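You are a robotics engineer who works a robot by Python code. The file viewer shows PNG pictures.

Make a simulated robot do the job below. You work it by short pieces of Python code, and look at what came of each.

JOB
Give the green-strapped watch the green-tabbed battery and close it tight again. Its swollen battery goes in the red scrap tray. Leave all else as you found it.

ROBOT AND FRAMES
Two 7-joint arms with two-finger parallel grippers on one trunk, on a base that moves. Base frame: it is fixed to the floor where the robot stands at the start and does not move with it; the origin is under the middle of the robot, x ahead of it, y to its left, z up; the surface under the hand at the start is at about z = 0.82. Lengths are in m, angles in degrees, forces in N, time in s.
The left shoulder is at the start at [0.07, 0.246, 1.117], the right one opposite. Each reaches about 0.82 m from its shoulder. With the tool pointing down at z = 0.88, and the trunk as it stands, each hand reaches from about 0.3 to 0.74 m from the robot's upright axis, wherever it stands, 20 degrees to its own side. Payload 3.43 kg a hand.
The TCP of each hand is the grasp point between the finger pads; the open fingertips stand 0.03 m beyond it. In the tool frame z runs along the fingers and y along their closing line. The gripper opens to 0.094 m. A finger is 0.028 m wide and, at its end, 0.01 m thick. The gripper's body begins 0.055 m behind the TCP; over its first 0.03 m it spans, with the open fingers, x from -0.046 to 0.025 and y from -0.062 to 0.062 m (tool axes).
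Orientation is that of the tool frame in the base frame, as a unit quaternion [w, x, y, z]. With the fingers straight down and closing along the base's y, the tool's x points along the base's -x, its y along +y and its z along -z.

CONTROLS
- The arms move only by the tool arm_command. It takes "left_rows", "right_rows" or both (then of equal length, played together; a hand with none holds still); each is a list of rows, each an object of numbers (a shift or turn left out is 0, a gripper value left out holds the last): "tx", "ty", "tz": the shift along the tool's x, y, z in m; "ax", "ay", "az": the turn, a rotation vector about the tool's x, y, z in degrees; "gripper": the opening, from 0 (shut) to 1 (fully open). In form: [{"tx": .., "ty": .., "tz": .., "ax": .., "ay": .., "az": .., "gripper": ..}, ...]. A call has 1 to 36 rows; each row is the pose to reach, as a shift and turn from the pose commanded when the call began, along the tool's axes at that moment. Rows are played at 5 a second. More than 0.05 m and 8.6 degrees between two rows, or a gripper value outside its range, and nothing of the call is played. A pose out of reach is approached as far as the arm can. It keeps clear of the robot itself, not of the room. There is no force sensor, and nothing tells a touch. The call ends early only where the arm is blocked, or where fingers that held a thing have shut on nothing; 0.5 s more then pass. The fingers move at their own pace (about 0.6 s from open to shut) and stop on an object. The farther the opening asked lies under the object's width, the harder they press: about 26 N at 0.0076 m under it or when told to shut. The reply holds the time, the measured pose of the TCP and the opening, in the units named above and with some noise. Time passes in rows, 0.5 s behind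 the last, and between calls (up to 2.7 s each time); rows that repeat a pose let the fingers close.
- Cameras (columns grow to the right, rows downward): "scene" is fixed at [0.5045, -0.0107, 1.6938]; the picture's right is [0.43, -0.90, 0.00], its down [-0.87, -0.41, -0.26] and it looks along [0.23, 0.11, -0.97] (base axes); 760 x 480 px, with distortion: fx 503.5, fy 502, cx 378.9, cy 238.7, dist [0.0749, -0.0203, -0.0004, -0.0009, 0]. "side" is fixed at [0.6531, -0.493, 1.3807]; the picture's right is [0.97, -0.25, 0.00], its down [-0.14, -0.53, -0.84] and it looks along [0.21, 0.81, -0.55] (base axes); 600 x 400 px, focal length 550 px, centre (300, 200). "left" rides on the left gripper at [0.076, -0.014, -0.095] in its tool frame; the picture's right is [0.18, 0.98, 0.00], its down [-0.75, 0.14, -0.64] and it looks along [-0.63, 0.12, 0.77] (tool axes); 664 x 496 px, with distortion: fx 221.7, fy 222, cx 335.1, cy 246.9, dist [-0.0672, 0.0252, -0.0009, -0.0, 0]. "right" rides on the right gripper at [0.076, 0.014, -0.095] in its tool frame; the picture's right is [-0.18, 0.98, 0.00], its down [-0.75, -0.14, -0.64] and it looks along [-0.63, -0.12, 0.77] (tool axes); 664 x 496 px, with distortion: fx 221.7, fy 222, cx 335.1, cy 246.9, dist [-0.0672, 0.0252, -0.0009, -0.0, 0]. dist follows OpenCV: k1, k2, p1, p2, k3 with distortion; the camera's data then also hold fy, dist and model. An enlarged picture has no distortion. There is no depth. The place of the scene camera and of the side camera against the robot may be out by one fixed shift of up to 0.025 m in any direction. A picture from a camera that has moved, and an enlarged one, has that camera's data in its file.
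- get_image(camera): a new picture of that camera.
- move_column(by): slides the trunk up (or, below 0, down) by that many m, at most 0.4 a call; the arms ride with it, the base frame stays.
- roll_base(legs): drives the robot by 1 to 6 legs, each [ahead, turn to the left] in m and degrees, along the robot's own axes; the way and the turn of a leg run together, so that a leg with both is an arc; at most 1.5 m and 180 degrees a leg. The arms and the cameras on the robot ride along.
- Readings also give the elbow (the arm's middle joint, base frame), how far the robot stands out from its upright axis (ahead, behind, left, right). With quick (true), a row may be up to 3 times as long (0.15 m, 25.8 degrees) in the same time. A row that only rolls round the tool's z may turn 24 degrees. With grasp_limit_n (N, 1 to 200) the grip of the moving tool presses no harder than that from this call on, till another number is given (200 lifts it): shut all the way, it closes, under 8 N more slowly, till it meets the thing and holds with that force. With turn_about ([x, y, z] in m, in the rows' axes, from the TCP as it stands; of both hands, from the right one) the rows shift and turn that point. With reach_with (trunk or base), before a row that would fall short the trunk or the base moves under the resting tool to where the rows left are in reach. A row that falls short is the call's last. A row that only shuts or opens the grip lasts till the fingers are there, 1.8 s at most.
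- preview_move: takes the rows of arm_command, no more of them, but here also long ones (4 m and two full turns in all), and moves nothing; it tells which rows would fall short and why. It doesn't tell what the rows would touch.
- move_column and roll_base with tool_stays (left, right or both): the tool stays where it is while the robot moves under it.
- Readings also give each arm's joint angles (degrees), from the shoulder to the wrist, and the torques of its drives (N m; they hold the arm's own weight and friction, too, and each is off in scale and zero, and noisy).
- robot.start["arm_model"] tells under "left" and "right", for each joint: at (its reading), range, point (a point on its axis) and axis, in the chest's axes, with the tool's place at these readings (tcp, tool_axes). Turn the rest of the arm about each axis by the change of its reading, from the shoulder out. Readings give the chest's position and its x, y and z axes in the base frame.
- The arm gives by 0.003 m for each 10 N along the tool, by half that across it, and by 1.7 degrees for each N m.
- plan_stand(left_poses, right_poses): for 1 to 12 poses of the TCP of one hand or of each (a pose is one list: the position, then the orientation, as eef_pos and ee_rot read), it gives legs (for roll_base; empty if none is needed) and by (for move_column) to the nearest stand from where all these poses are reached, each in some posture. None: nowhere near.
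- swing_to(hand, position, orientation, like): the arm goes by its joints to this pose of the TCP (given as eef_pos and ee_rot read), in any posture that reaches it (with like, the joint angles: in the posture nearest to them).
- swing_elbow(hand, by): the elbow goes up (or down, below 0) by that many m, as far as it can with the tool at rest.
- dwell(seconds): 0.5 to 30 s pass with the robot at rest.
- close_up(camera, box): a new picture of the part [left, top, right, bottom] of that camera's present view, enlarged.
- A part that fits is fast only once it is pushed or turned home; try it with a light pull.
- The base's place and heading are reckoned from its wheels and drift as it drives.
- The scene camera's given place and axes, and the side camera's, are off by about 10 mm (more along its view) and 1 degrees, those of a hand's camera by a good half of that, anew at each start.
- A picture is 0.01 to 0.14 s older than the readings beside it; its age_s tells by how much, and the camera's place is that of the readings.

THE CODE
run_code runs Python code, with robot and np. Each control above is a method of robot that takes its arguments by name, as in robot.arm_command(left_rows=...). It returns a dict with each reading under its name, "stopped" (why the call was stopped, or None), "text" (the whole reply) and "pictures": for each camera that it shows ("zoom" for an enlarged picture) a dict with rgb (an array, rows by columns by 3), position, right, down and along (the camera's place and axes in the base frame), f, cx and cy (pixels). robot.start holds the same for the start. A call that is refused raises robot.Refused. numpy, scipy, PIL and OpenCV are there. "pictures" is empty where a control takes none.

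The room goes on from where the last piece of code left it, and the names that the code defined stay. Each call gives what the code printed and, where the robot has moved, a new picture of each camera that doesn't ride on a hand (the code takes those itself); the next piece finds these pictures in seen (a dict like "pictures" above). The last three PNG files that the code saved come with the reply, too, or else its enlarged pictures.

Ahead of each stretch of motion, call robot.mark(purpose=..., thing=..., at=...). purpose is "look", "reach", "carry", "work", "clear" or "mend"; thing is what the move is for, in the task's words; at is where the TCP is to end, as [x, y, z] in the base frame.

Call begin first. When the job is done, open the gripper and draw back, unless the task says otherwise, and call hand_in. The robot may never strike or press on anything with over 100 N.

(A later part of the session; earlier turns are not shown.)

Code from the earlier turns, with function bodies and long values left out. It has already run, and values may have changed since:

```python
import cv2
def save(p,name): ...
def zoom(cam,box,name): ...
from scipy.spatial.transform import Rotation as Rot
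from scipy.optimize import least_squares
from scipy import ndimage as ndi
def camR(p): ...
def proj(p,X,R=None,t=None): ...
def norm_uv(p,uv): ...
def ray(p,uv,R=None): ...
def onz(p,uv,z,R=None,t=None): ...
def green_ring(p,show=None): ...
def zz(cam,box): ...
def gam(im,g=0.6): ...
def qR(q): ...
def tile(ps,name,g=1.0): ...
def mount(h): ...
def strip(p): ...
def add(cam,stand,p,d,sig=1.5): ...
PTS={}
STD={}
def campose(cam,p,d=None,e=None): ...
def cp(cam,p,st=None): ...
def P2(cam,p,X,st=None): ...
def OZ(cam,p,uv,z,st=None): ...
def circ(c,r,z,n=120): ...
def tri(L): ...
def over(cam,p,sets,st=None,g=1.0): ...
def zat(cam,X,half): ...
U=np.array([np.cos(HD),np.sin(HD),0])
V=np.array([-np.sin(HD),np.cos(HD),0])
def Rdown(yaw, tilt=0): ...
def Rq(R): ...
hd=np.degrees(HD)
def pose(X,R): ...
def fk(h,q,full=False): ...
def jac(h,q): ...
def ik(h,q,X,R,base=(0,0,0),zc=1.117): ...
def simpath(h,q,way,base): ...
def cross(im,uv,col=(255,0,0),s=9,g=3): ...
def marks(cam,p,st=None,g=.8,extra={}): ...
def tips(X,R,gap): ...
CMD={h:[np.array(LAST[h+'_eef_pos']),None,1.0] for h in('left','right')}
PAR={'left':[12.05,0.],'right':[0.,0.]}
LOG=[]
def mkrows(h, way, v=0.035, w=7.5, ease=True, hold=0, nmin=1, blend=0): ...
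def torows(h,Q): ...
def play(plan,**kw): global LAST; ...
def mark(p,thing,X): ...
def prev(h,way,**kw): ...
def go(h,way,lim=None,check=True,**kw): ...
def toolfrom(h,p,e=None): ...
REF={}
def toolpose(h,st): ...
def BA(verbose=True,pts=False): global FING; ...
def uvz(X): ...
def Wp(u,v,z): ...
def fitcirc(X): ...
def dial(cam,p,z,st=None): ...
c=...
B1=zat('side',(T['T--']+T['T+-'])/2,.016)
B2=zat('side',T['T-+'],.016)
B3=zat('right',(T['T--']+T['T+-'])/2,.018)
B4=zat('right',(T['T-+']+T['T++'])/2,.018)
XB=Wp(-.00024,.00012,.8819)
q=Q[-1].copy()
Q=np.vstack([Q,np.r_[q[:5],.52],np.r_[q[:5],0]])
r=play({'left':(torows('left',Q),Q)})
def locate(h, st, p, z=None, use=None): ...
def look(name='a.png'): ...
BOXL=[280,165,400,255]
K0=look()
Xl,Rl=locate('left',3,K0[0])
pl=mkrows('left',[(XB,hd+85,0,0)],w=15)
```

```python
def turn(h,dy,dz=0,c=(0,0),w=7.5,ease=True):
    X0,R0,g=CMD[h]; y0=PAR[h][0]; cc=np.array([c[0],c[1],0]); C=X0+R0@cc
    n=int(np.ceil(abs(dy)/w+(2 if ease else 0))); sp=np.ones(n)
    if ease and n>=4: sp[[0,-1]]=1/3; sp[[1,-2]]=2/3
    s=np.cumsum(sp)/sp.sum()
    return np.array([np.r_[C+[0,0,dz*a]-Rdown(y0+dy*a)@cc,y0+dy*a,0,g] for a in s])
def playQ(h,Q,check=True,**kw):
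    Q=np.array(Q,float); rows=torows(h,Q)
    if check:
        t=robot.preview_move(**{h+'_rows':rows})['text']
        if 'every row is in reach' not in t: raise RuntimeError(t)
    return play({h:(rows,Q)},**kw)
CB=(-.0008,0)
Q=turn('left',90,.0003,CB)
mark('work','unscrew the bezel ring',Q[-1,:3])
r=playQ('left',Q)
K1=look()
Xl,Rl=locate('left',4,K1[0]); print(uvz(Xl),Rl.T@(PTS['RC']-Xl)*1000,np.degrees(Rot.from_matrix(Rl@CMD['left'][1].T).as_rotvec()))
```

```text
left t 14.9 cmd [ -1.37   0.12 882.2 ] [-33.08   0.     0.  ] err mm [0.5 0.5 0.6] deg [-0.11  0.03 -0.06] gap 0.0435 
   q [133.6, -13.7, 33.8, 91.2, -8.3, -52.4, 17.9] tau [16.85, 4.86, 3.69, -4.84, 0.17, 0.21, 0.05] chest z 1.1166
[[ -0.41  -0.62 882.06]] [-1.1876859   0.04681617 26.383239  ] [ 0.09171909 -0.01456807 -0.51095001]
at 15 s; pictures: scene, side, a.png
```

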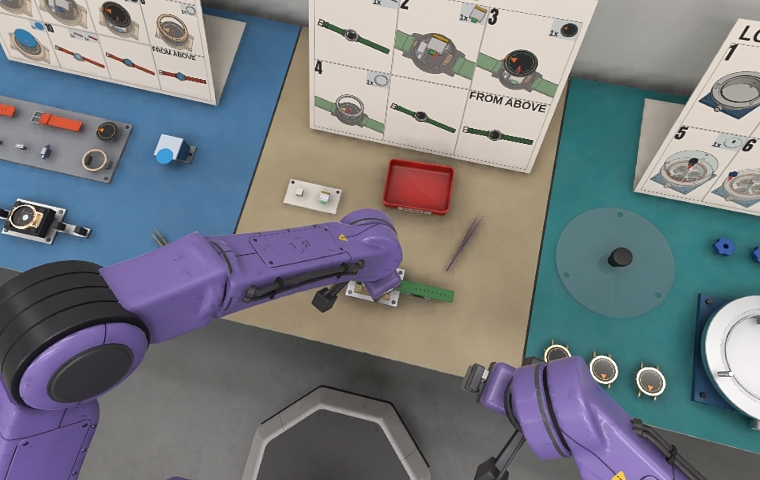

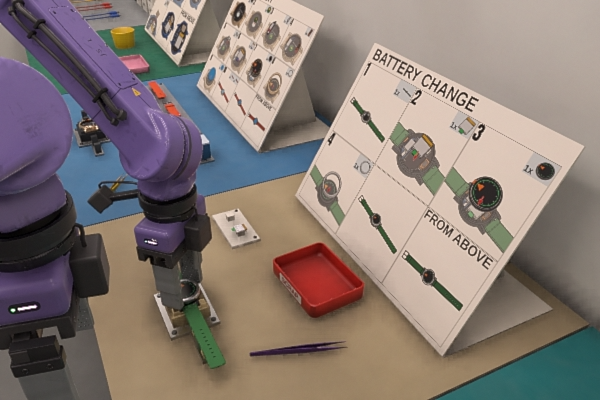

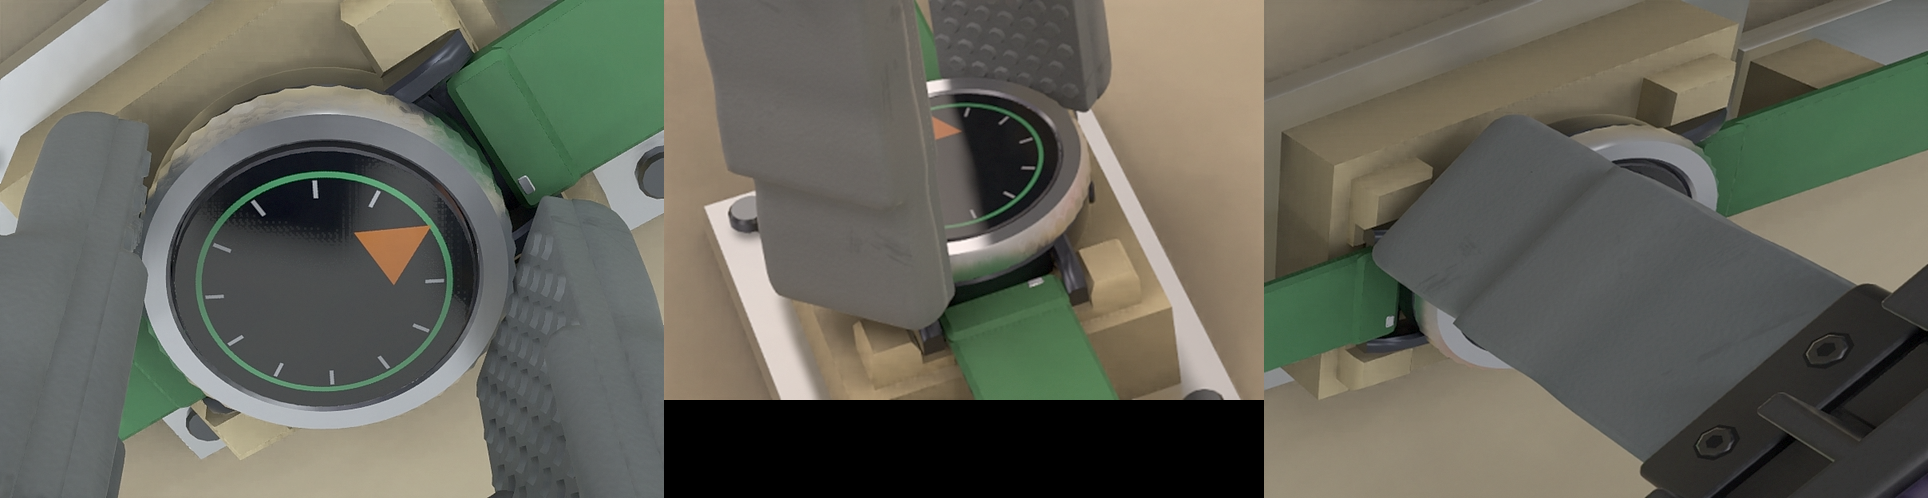

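```python
q=LOG[-1][1].copy(); Q=[q+[0,0,.0008,0,0,0],q+[0,0,.0016,0,0,0]]
mark('work','light pull on the bezel ring',Q[-1][:3])
r=playQ('left',Q,check=False)
K2=look()
Xl,Rl=locate('left',5,K2[0]); print(uvz(Xl),Rl.T@(PTS['RC']-Xl)*1000,np.degrees(Rot.from_matrix(Rl@CMD['left'][1].T).as_rotvec()))
```

```text
left t 15.7 cmd [ -1.37   0.12 883.8 ] [-33.08   0.     0.  ] err mm [ 1.3 -1.1 -0.1] deg [-0.11  0.03  0.09] gap 0.0435 
   q [133.7, -13.8, 33.9, 91.0, -8.0, -52.8, 18.0] tau [17.43, 5.97, 3.5, -5.85, 0.01, 0.01, 0.02] chest z 1.1166
[[ -0.39  -0.6  882.12]] [-1.22259444  0.04610164 26.44784488] [ 0.08191242  0.0841394  -0.40197092]
at 16 s; pictures: scene, side, a.png
```

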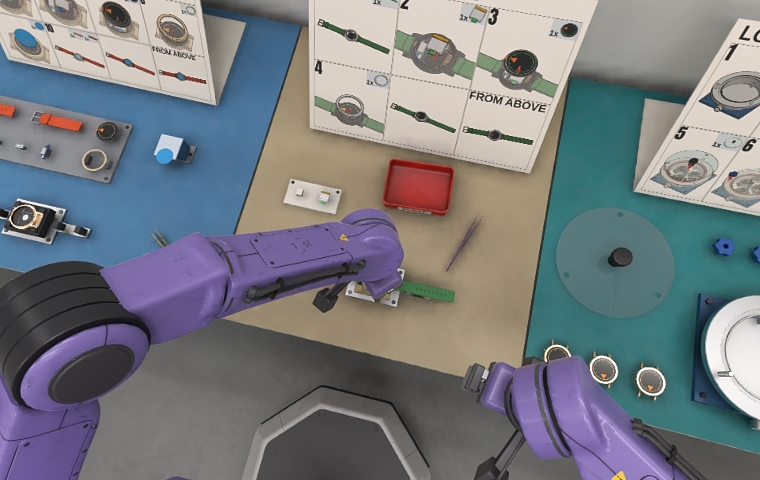

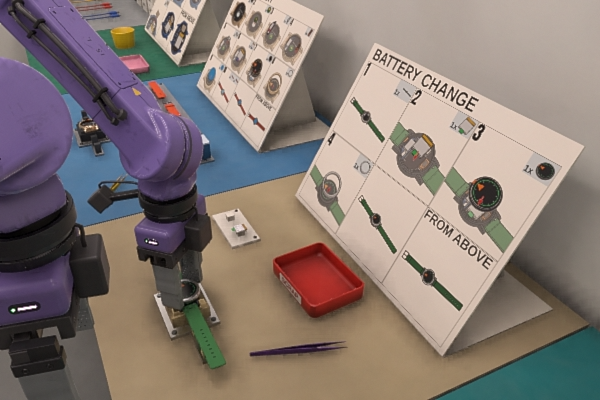

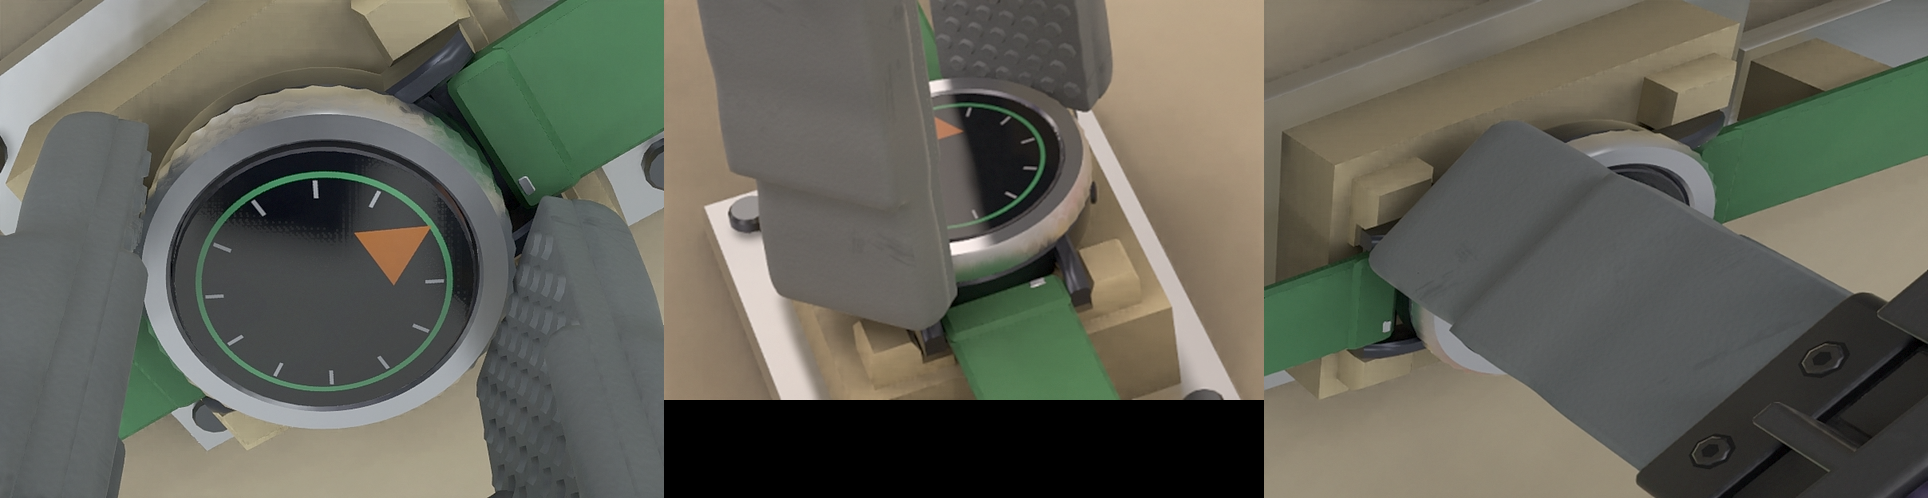

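```python
Q=turn('left',125,0,CB); Q[:,2]-=np.minimum(1,np.arange(1,len(Q)+1)/2)*.0008
mark('work','unscrew the bezel ring',Q[-1,:3])
r=playQ('left',Q)
K3=look()
Xl,Rl=locate('left',6,K3[0]); print(uvz(Xl),Rl.T@(PTS['RC']-Xl)*1000,np.degrees(Rot.from_matrix(Rl@CMD['left'][1].T).as_rotvec()))
```

```text
left t 19.8 cmd [ -0.94  -1.23 883.  ] [91.92  0.    0.  ] err mm [ 1.8 -1.7  1.9] deg [ 0.24 -0.08 -0.3 ] gap 0.0435 
   q [135.1, -16.5, 32.0, 90.8, -3.5, -51.8, 139.6] tau [17.14, 5.3, 2.81, -4.98, 0.27, 0.07, 0.08] chest z 1.1183
[[  0.17  -2.18 882.37]] [-0.7541616  -0.19652213 26.70143941] [ 0.15060916  0.09285843 -0.71307882]
at 20 s; pictures: scene, side, a.png
```

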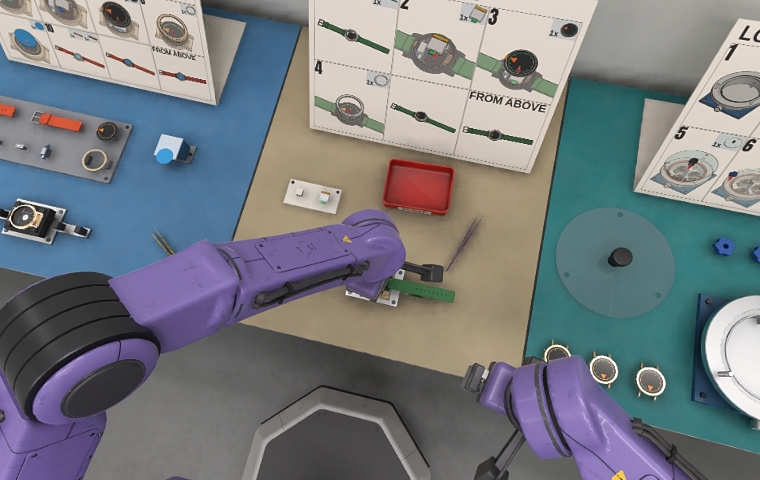

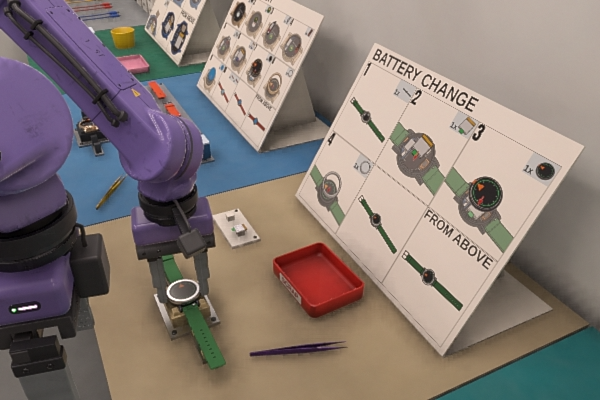

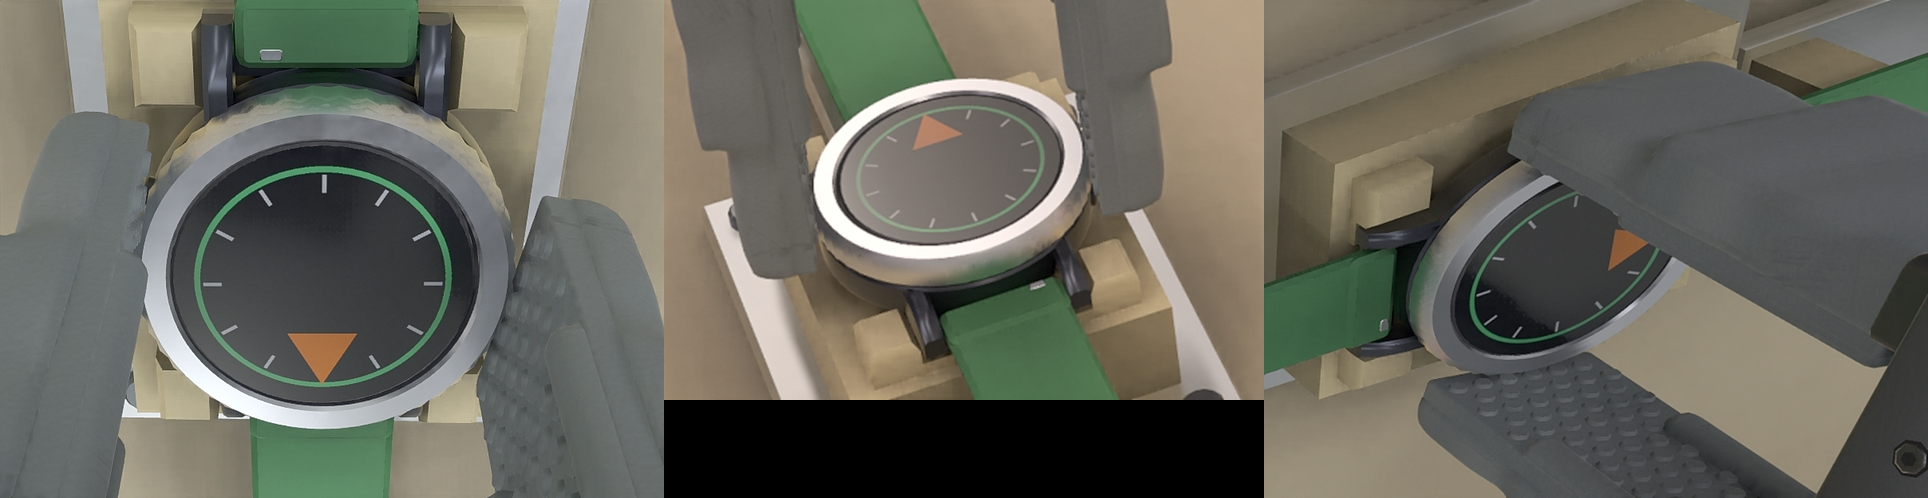

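```python
def blob(p,uv,r=16):
    u,v=[int(a) for a in uv]; b=p['rgb'][v-r:v+r+1,u-r:u+r+1].astype(float); b=np.minimum(b[...,0],b[...,2]); b=np.clip(b-(np.median(b)+b.max())/2,0,None)>0
    c=ndi.center_of_mass(b); return np.array([u-r+c[1],v-r+c[0]])
for K,a,b in [(K0,(369,287),(123,318)),(K1,(371,283),(125,321)),(K2,(373,283),(122,326)),(K3,(373,285),(120,325))]:
    X,e=tri([('side',K[1],blob(K[1],a)),('right',K[2],blob(K[2],b),2)]); print(uvz(X),e,K[2]['position'],REF[('right',2)]['position'])
    p=dict(K[2]); p.update({k:REF[('right',2)][k] for k in('position','right','down','along')})
    X,e=tri([('side',K[1],blob(K[1],a)),('right',p,blob(K[2],b),2)]); print('   ',uvz(X),e)
```

```text
[[  6.01 -25.6  847.48]] [np.float64(0.02), np.float64(0.02)] [ 0.4803 -0.1351  1.1209] [ 0.4802 -0.1352  1.1208]
    [[  5.98 -25.61 847.37]] [np.float64(0.12), np.float64(0.12)]
[[  6.82 -25.23 848.14]] [np.float64(0.0), np.float64(0.0)] [ 0.4802 -0.1351  1.1209] [ 0.4802 -0.1352  1.1208]
    [[  6.77 -25.33 848.1 ]] [np.float64(0.1), np.float64(0.1)]
[[  7.   -26.41 849.01]] [np.float64(0.09), np.float64(0.09)] [ 0.4803 -0.1352  1.1209] [ 0.4802 -0.1352  1.1208]
    [[  6.99 -26.34 848.86]] [np.float64(0.02), np.float64(0.02)]
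[[  6.5  -27.07 848.75]] [np.float64(0.14), np.float64(0.14)] [ 0.4805 -0.1351  1.1208] [ 0.4802 -0.1352  1.1208]
    [[  6.52 -26.89 848.53]] [np.float64(0.18), np.float64(0.18)]
at 20 s; pictures: none, as the robot has not moved
```

```python
def regrip(h,X,yaw,go_=.56):
    y0=PAR[h][0]; Q=[np.r_[CMD[h][0][:2],X[2],y0,0,0],np.r_[CMD[h][0][:2],X[2],y0,0,go_],np.r_[X,y0+np.sign(yaw-y0)*8,0,go_]]
    y1=Q[-1][3]; n=int(np.ceil(abs(yaw-y1)/21+.5)); sp=np.ones(n); sp[-1]=.5
    for s in np.cumsum(sp)/sp.sum(): Q.append(np.r_[X,y1+(yaw-y1)*s,0,go_])
    Q.append(np.r_[X,yaw,0,0]); return np.array(Q)
XC=Wp(-.0008,-.0005,.8821)
mark('reach','grip the bezel ring anew',XC)
r=playQ('left',regrip('left',XC,hd-140))
K4=look('b.png')
Xl,Rl=locate('left',7,K4[0]); c=Rl.T@(PTS['RC']-Xl); print(uvz(Xl),c*1000,np.degrees(Rot.from_matrix(Rl@CMD['left'][1].T).as_rotvec()))
```

```text
Traceback (most recent call last):
  File "code36", line 9, in <module>
    r=playQ('left',regrip('left',XC,hd-140))
  File "code32", line 12, in playQ
    if 'every row is in reach' not in t: raise RuntimeError(t)
                                         ^^^^^^^^^^^^^^^^^^^^^
RuntimeError: left hand would fall short: row 12, 13, 14, 15 (row 12: the arm would meet the robot's body; short by 0.0 m and 137.0 degrees; another posture of the arm reaches the last pose; with reach_with the robot looks for a place from which the rows are in reach)
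at 20 s; pictures: scene, side
```

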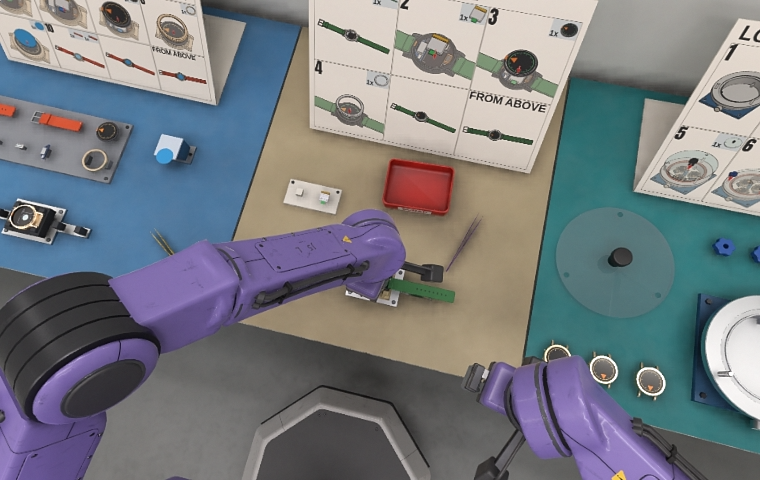

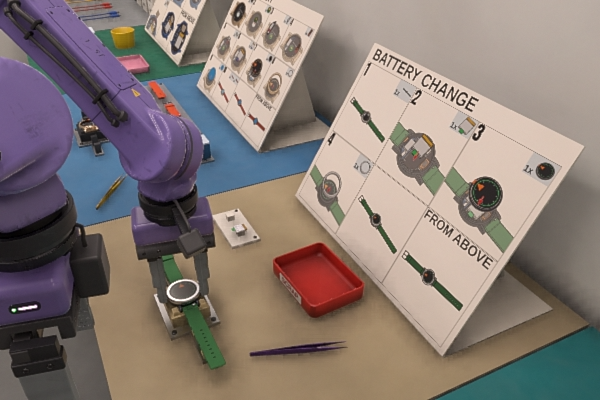

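```python
def torows(h,Q):
    X0,R0,g=CMD[h]; rows=[]; pa=np.zeros(3)
    for q in Q:
        t=R0.T@(q[:3]-X0); a=np.degrees(Rot.from_matrix(R0.T@Rdown(q[3],q[4])).as_rotvec()); n=np.linalg.norm(a)
        if n>1e-6:
            b=a*(n-360)/n
            if np.linalg.norm(b-pa)<np.linalg.norm(a-pa): a=b
        pa=a
        row={k:round(float(x),6) for k,x in zip(('tx','ty','tz','ax','ay','az'),np.r_[t,a])}
        if abs(q[5]-g)>1e-6: row['gripper']=float(np.clip(q[5],0,1)); g=q[5]
        rows.append(row)
    return rows
for y in(-140,-180,-200,-215):
    print(y,robot.preview_move(left_rows=torows('left',regrip('left',XC,hd+y)))['text'])
```

```text
-140 every row is in reach
-180 every row is in reach
-200 every row is in reach
-215 every row is in reach
at 20 s; pictures: scene, side
```

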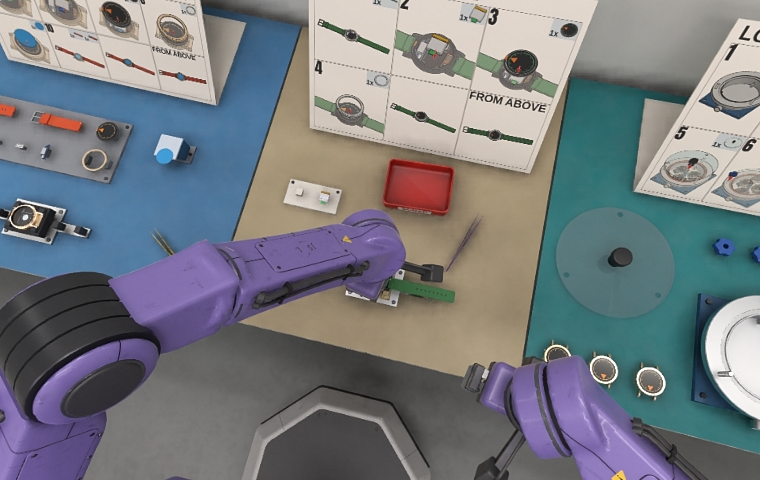

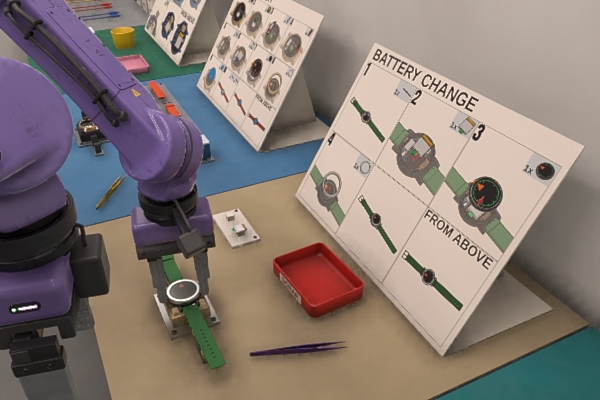

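```python
def regrip(h,X,yaw,go_=.57,zrel=None):
    y0=PAR[h][0]; zr=X[2] if zrel is None else zrel
    Q=[np.r_[CMD[h][0][:2],zr,y0,0,0]]*(2 if abs(zr-CMD[h][0][2])>2e-4 else 0)+[np.r_[CMD[h][0][:2],zr,y0,0,go_],np.r_[X,y0+np.sign(yaw-y0)*8,0,go_]]
    y1=Q[-1][3]; n=int(np.ceil(abs(yaw-y1)/21+1.3)); sp=np.ones(n); sp[-2:]=.55,.15
    for s in np.cumsum(sp)/sp.sum(): Q.append(np.r_[X,y1+(yaw-y1)*s,0,go_])
    Q.append(Q[-1].copy()); Q.append(np.r_[X,yaw,0,0]); return np.array(Q)
mark('reach','grip the bezel ring anew',XC)
r=playQ('left',regrip('left',XC,hd-200),check=False)
K4=look('b.png')
Xl,Rl=locate('left',7,K4[0]); c=Rl.T@(PTS['RC']-Xl); print(uvz(Xl),c*1000,np.degrees(Rot.from_matrix(Rl@CMD['left'][1].T).as_rotvec()))
```

```text
left t 25.3 cmd [ -0.8  -0.5 882.1] [-188.08    0.      0.  ] err mm [ 0.5 -0.4 -0.8] deg [ 0.01  0.11 -0.07] gap 0.0442 
   q [94.8, 13.4, 77.6, 90.7, -56.9, -94.4, -95.5] tau [18.65, 0.02, 10.92, -0.34, -0.01, 0.06, -0.06] chest z 1.1182
Traceback (most recent call last):
  File "code38", line 11, in <module>
    Xl,Rl=locate('left',7,K4[0]); c=Rl.T@(PTS['RC']-Xl); print(uvz(Xl),c*1000,np.degrees(Rot.from_matrix(Rl@CMD['left'][1].T).as_rotvec()))
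          ~~~~~~^^^^^^^^^^^^^^^^
  File "code30", line 9, in locate
    d=use if use is not None else dial(h,p,PTS['RC'][2])[0]
                                  ~~~~^^^^^^^^^^^^^^^^^^
  File "code27", line 63, in dial
    e=green_ring(p); a=np.linspace(0,2*np.pi,60); th=np.radians(e[2])
  File "code11", line 37, in green_ring
    a=best[1]; ys,xs=np.nonzero(a)
      ~~~~^^^
TypeError: 'NoneType' object is not subscriptable
at 25 s; pictures: scene, side, b.png
```

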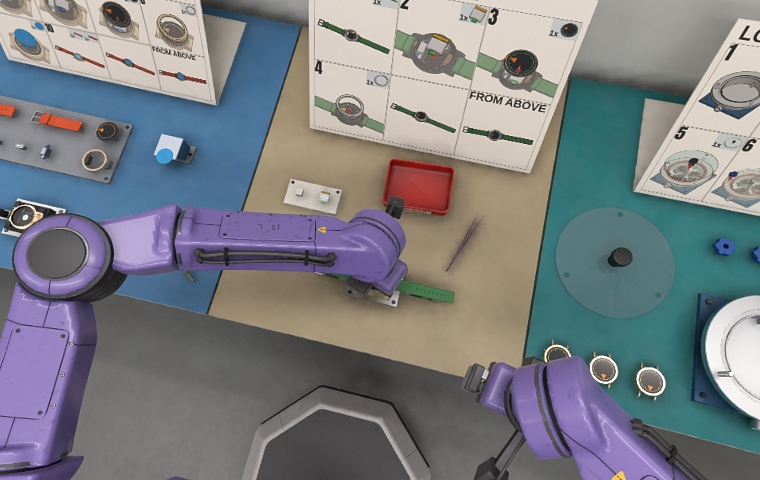

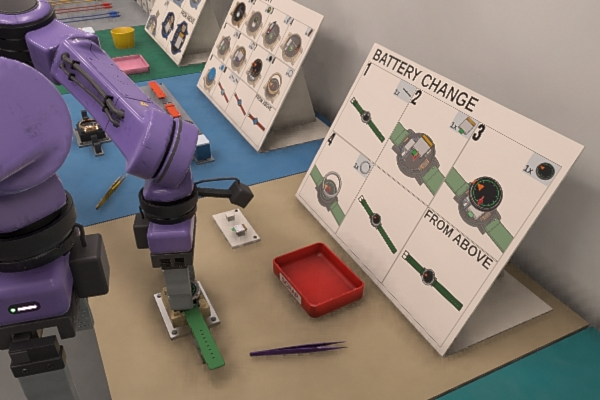

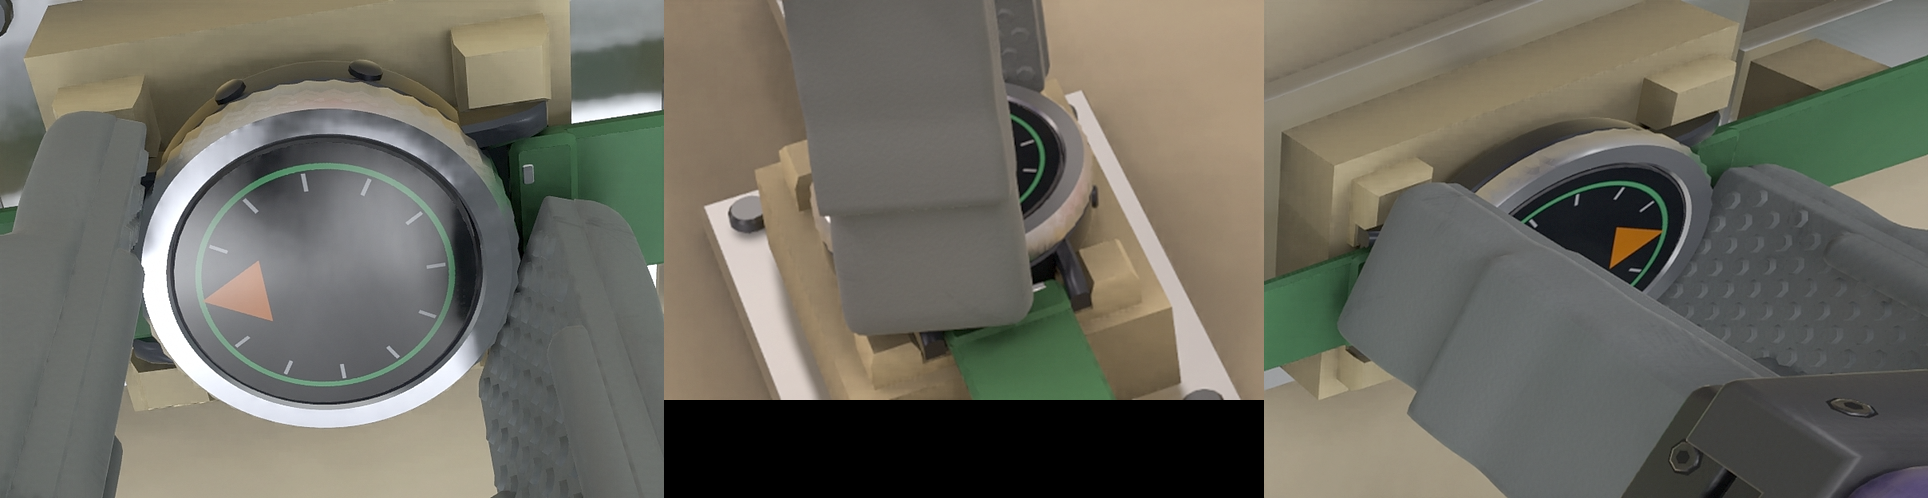

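```python
def dial(cam,p,z,st=None,c0=None):
    im=ndi.gaussian_filter(p['rgb'].astype(float),(1,1,0)); g=im[...,1]-0.5*(im[...,0]+im[...,2])
    th=g-ndi.grey_opening(g,(17,17)); ys,xs=np.nonzero(th>9); X=OZ(cam,p,np.c_[xs,ys],z,st); c=PTS['RC'] if c0 is None else c0; rad=.0147
    for tol in(.004,.002,.001,.0007):
        k=np.abs(np.linalg.norm((X-c)[:,:2],axis=1)-rad)<tol; c,rad=fitcirc(X[k])
    out={'RC':P2(cam,p,c,st)[0]}
    m=np.zeros(p['rgb'].shape[:2],np.uint8); cv2.fillPoly(m,[P2(cam,p,circ(c,rad*.935,z),st).round().astype(np.int32)],1); cv2.fillPoly(m,[P2(cam,p,circ(c,rad*.7,z),st).round().astype(np.int32)],0)
    b=p['rgb'].min(2).astype(float); bg=ndi.median_filter(b,15); d=(b-bg)*m; lab,n=ndi.label(d>0.25*np.percentile(d[m>0],99.7))
    for i in range(1,n+1):
        if (lab==i).sum()<12: continue
        v,u=ndi.center_of_mass(d*(lab==i)); X=OZ(cam,p,(u,v),z,st)[0]-c
        ang=np.degrees(np.arctan2(-X@U,X@V))%360; k=round(ang/30)
        if abs(ang-30*k)<6 and k%12 and abs(np.linalg.norm(X)/rad-.87)<.03: out['k%d'%k]=np.array([u,v])
    return out,c,rad
def dial_in_tool(h,p):
    # dial centre in the tool frame (mm) and its turn against the bench (deg)
    d=dial(h,p,PTS['RC'][2])[0]; X=np.array([PTS[n] for n in d])-PTS['RC']; uv=np.array(list(d.values())); R,t=cp(h,p)
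    f=lambda e:(proj(p,Rot.from_euler('z',e[3]).apply(X)+PTS['RC']+e[:3],R,t)-uv).ravel()
    s=least_squares(f,np.zeros(4),x_scale=.001,loss='soft_l1',f_scale=.5); Xt,Rt=toolfrom(h,p)
    return (Rt.T@(PTS['RC']+s.x[:3]-Xt)*1000).round(2),round(np.degrees(s.x[3]),2),len(d),round(np.std(s.fun),2)
for K in(K0,K1,K2,K3,K4): print(dial_in_tool('left',K[0]))
CB=(-.0003,0)
Q=turn('left',165,.0011,CB,w=8.4)
mark('work','unscrew the bezel ring',Q[-1,:3])
r=playQ('left',Q)
K5=look(); print(dial_in_tool('left',K5[0]))
```

```text
(array([-0.98,  0.35, 26.31]), np.float64(0.02), 12, np.float64(0.15))
(array([-1.2 ,  0.04, 26.4 ]), np.float64(0.98), 12, np.float64(0.13))
(array([-1.24,  0.05, 26.49]), np.float64(0.84), 12, np.float64(0.15))
(array([-0.79, -0.18, 26.76]), np.float64(0.94), 12, np.float64(0.15))
(array([ 0.1 , -0.09, 25.77]), np.float64(1.26), 12, np.float64(0.12))
left t 30.2 cmd [ -1.33  -0.23 883.2 ] [-23.08   0.     0.  ] err mm [ 1.3 -0.2  0.5] deg [-0.22  0.05  0.12] gap 0.0442 
   q [119.4, 2.0, 50.8, 91.2, -36.8, -66.4, 50.9] tau [18.03, 2.14, 8.33, -3.23, 0.68, 0.18, 0.09] chest z 1.1178
(array([ 0.29,  0.16, 25.91]), np.float64(1.24), 12, np.float64(0.16))
at 30 s; pictures: scene, side, a.png
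```

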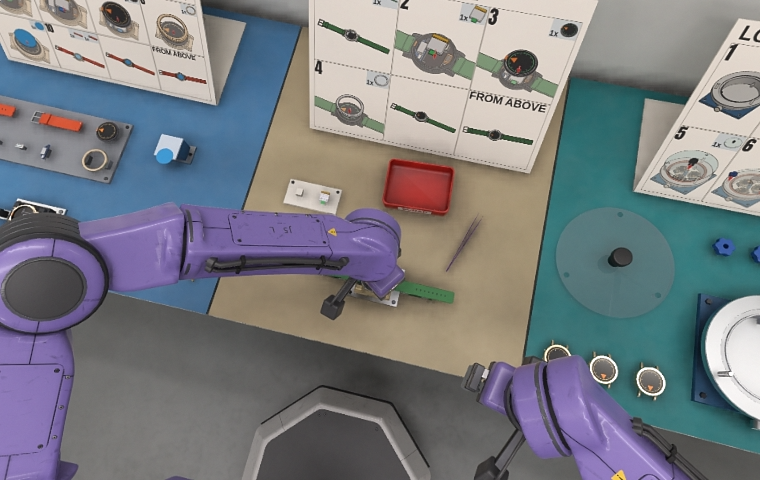

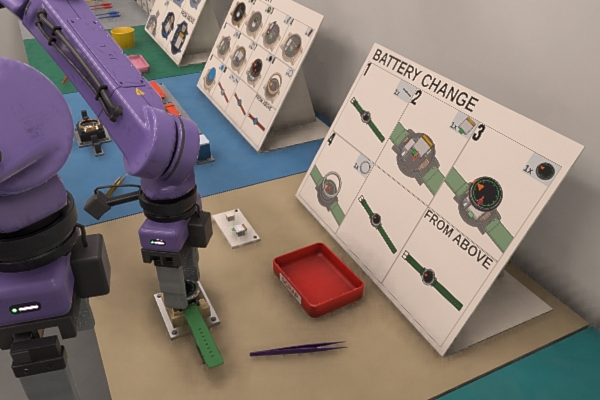

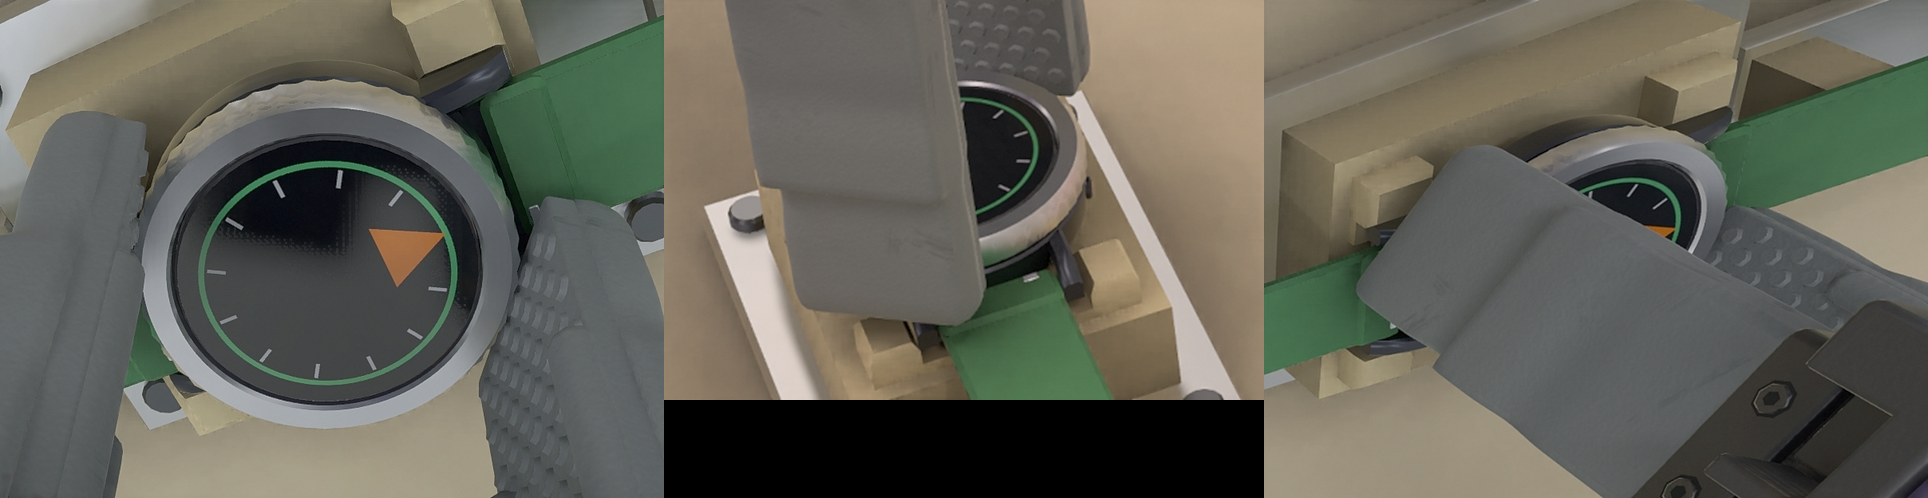

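```python
Q=turn('left',115,0.0,(0,0),w=8.4)
mark('work','unscrew the bezel ring',Q[-1,:3])
r=playQ('left',Q)
K6=look(); print(dial_in_tool('left',K6[0]))
```

```text
left t 33.8 cmd [ -1.33  -0.23 883.2 ] [91.92  0.    0.  ] err mm [ 1.1  0.6 -0.2] deg [-0.32 -0.17 -0.3 ] gap 0.0442 
   q [135.1, -15.8, 32.2, 91.3, -4.1, -51.4, 139.6] tau [16.36, 5.12, 2.74, -4.49, 0.24, 0.1, 0.1] chest z 1.1165
(array([ 0.12,  0.03, 26.12]), np.float64(1.6), 12, np.float64(0.25))
at 34 s; pictures: scene, side, a.png
```

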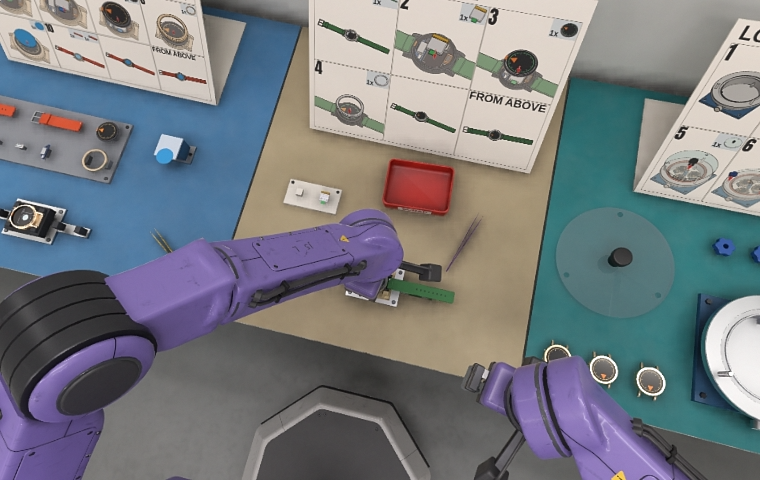

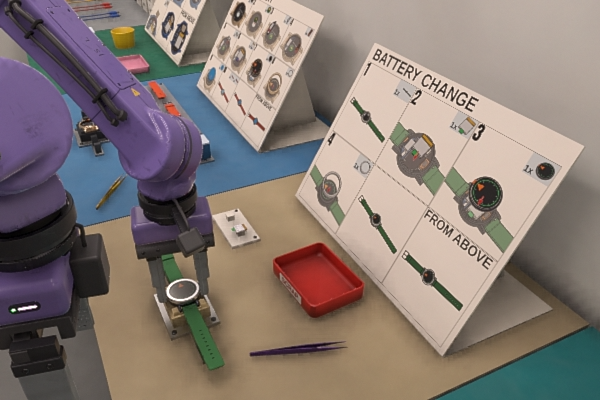

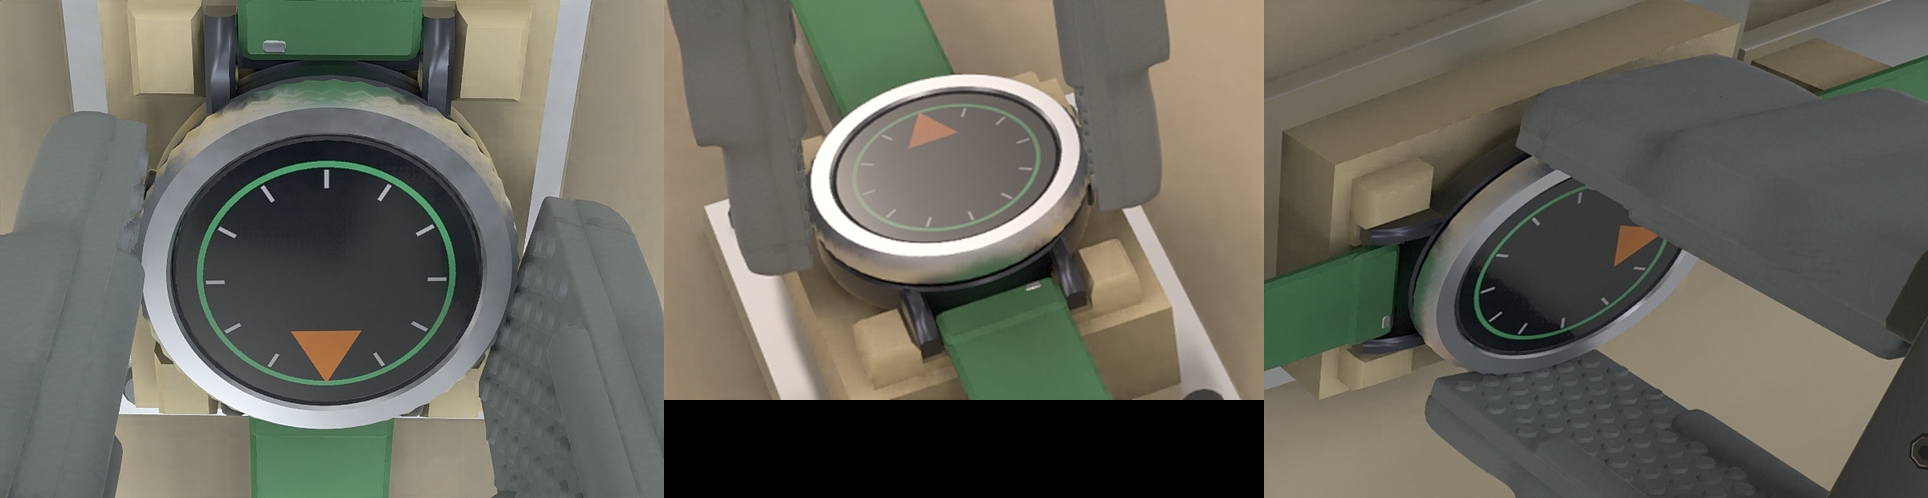

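```python
def dot(K,a=(369,287),b=(123,320)):
    p=dict(K[2]); p.update({k:REF[('right',2)][k] for k in('position','right','down','along')})
    X,e=tri([('side',K[1],blob(K[1],a)),('right',p,blob(K[2],b),2)]); return uvz(X),e
print(dot(K0),dot(K6))
```

```text
(array([[  5.98, -25.61, 847.37]]), [np.float64(0.12), np.float64(0.12)]) (array([[  5.86, -26.87, 848.76]]), [np.float64(0.0), np.float64(0.0)])
at 34 s; pictures: none, as the robot has not moved
```

```python
XC=Wp(-.0011,.0003,.8830)
mark('reach','grip the bezel ring anew',XC)
r=playQ('left',regrip('left',XC,hd-190,zrel=.8821))
K7=look('b.png'); c=dial_in_tool('left',K7[0]); print(c)
if abs(c[0][0])<2 and 25<c[0][2]<28 and r['left_finger_gap']>.042:
    Q=turn('left',135,0.0006,(c[0][0]/1000,0),w=8.4)
    mark('work','unscrew the bezel ring',Q[-1,:3])
    r=playQ('left',Q)
    K8=look(); print(dial_in_tool('left',K8[0]))
```

```text
left t 38.9 cmd [ -1.1   0.3 883. ] [-178.08    0.      0.  ] err mm [ 1.1 -1.7  0.3] deg [-0.12  0.11  0.14] gap 0.0444 
   q [94.6, 13.7, 77.5, 91.0, -57.3, -93.7, -85.6] tau [18.4, 1.04, 10.93, -0.38, 0.04, 0.09, 0.01] chest z 1.1217
(array([ 0.39, -0.05, 27.58]), np.float64(1.37), 12, np.float64(0.14))
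left t 43.2 cmd [ -0.49  -0.09 883.6 ] [-43.08   0.     0.  ] err mm [ 1.1 -1.3  0.7] deg [-0.04 -0.11 -0.1 ] gap 0.0444 
   q [114.4, 5.1, 55.8, 90.9, -42.6, -71.4, 35.5] tau [18.07, 1.46, 8.72, -3.28, 0.38, 0.2, 0.04] chest z 1.1212
(array([ 0.55, -0.  , 28.  ]), np.float64(1.27), 12, np.float64(0.13))
at 43 s; pictures: scene, side, b.png, a.png
```

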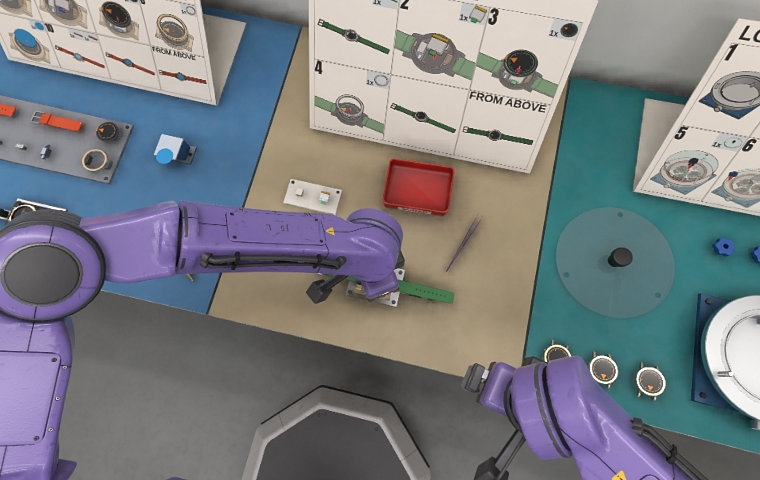

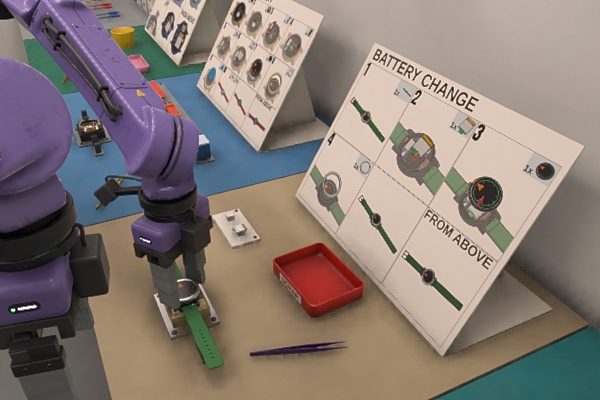

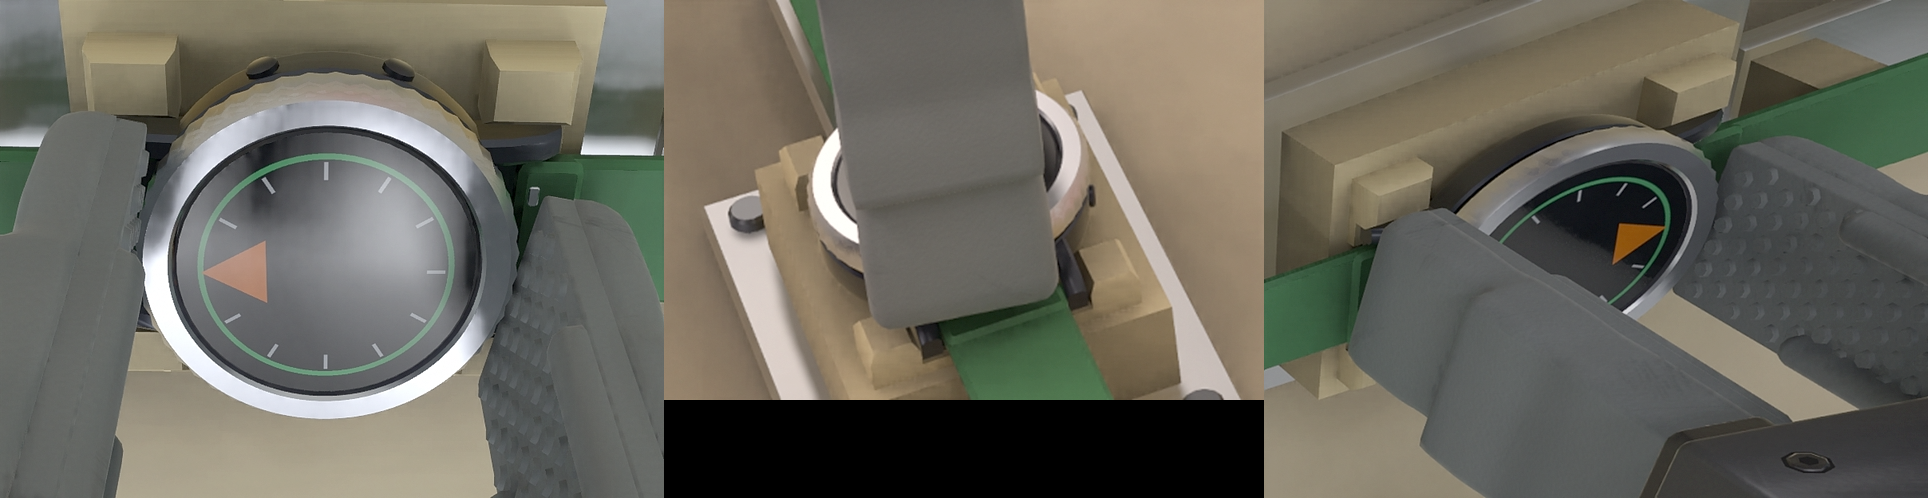

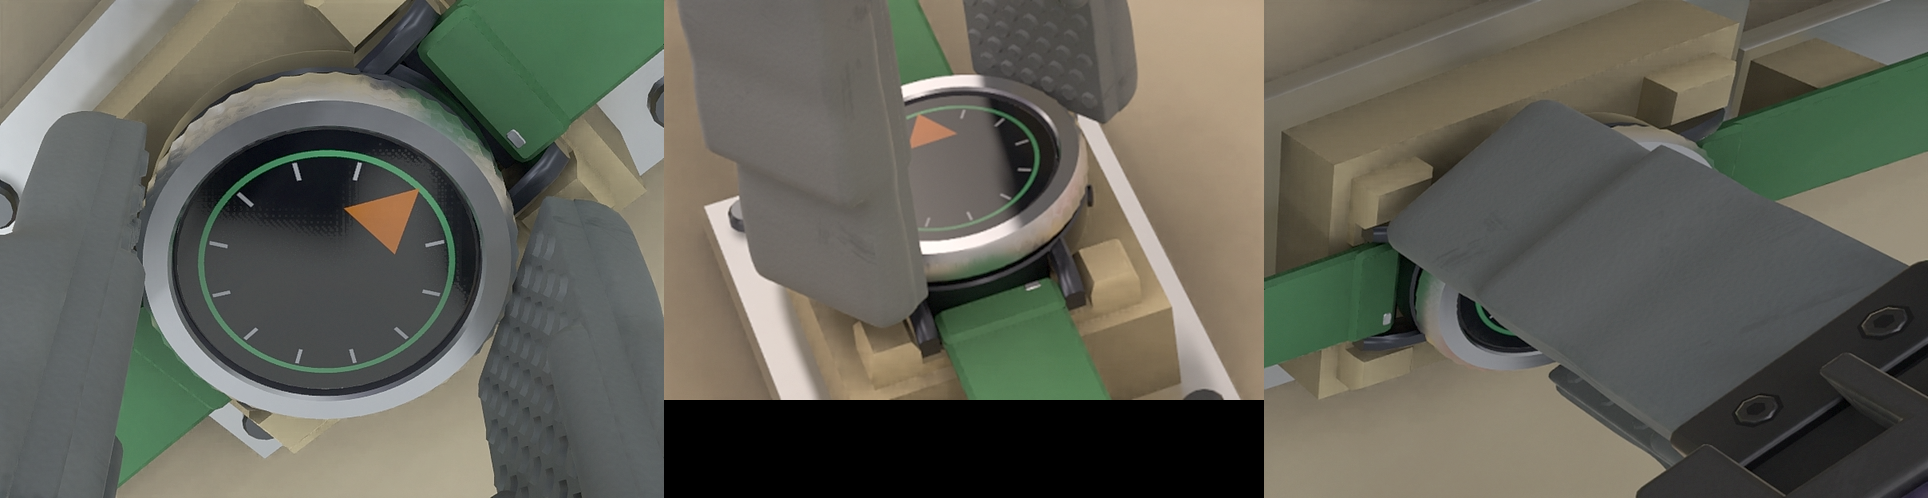

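```python
print(dot(K8))
Q=turn('left',10,0.0018,(0.0004,0),w=5,ease=False)
mark('work','lift the bezel ring off its thread',Q[-1,:3])
r=playQ('left',Q,check=False)
K9=look(); print(dial_in_tool('left',K9[0])); print(dot(K9))
```

```text
(array([[  6.08, -25.76, 847.79]]), [np.float64(0.03), np.float64(0.03)])
left t 44.1 cmd [ -0.44  -0.04 885.4 ] [-33.08   0.     0.  ] err mm [ 0.6  0.2 -0.5] deg [-0.14 -0.08 -0.02] gap 0.0444 
   q [116.7, 3.9, 53.6, 91.2, -40.5, -69.2, 43.8] tau [18.09, 2.12, 8.3, -2.93, 0.43, 0.17, 0.09] chest z 1.1212
(array([ 0.84, -0.03, 27.55]), np.float64(1.2), 12, np.float64(0.21))
(array([[  6.14, -24.99, 849.4 ]]), [np.float64(0.05), np.float64(0.05)])
at 44 s; pictures: scene, side, a.png
```

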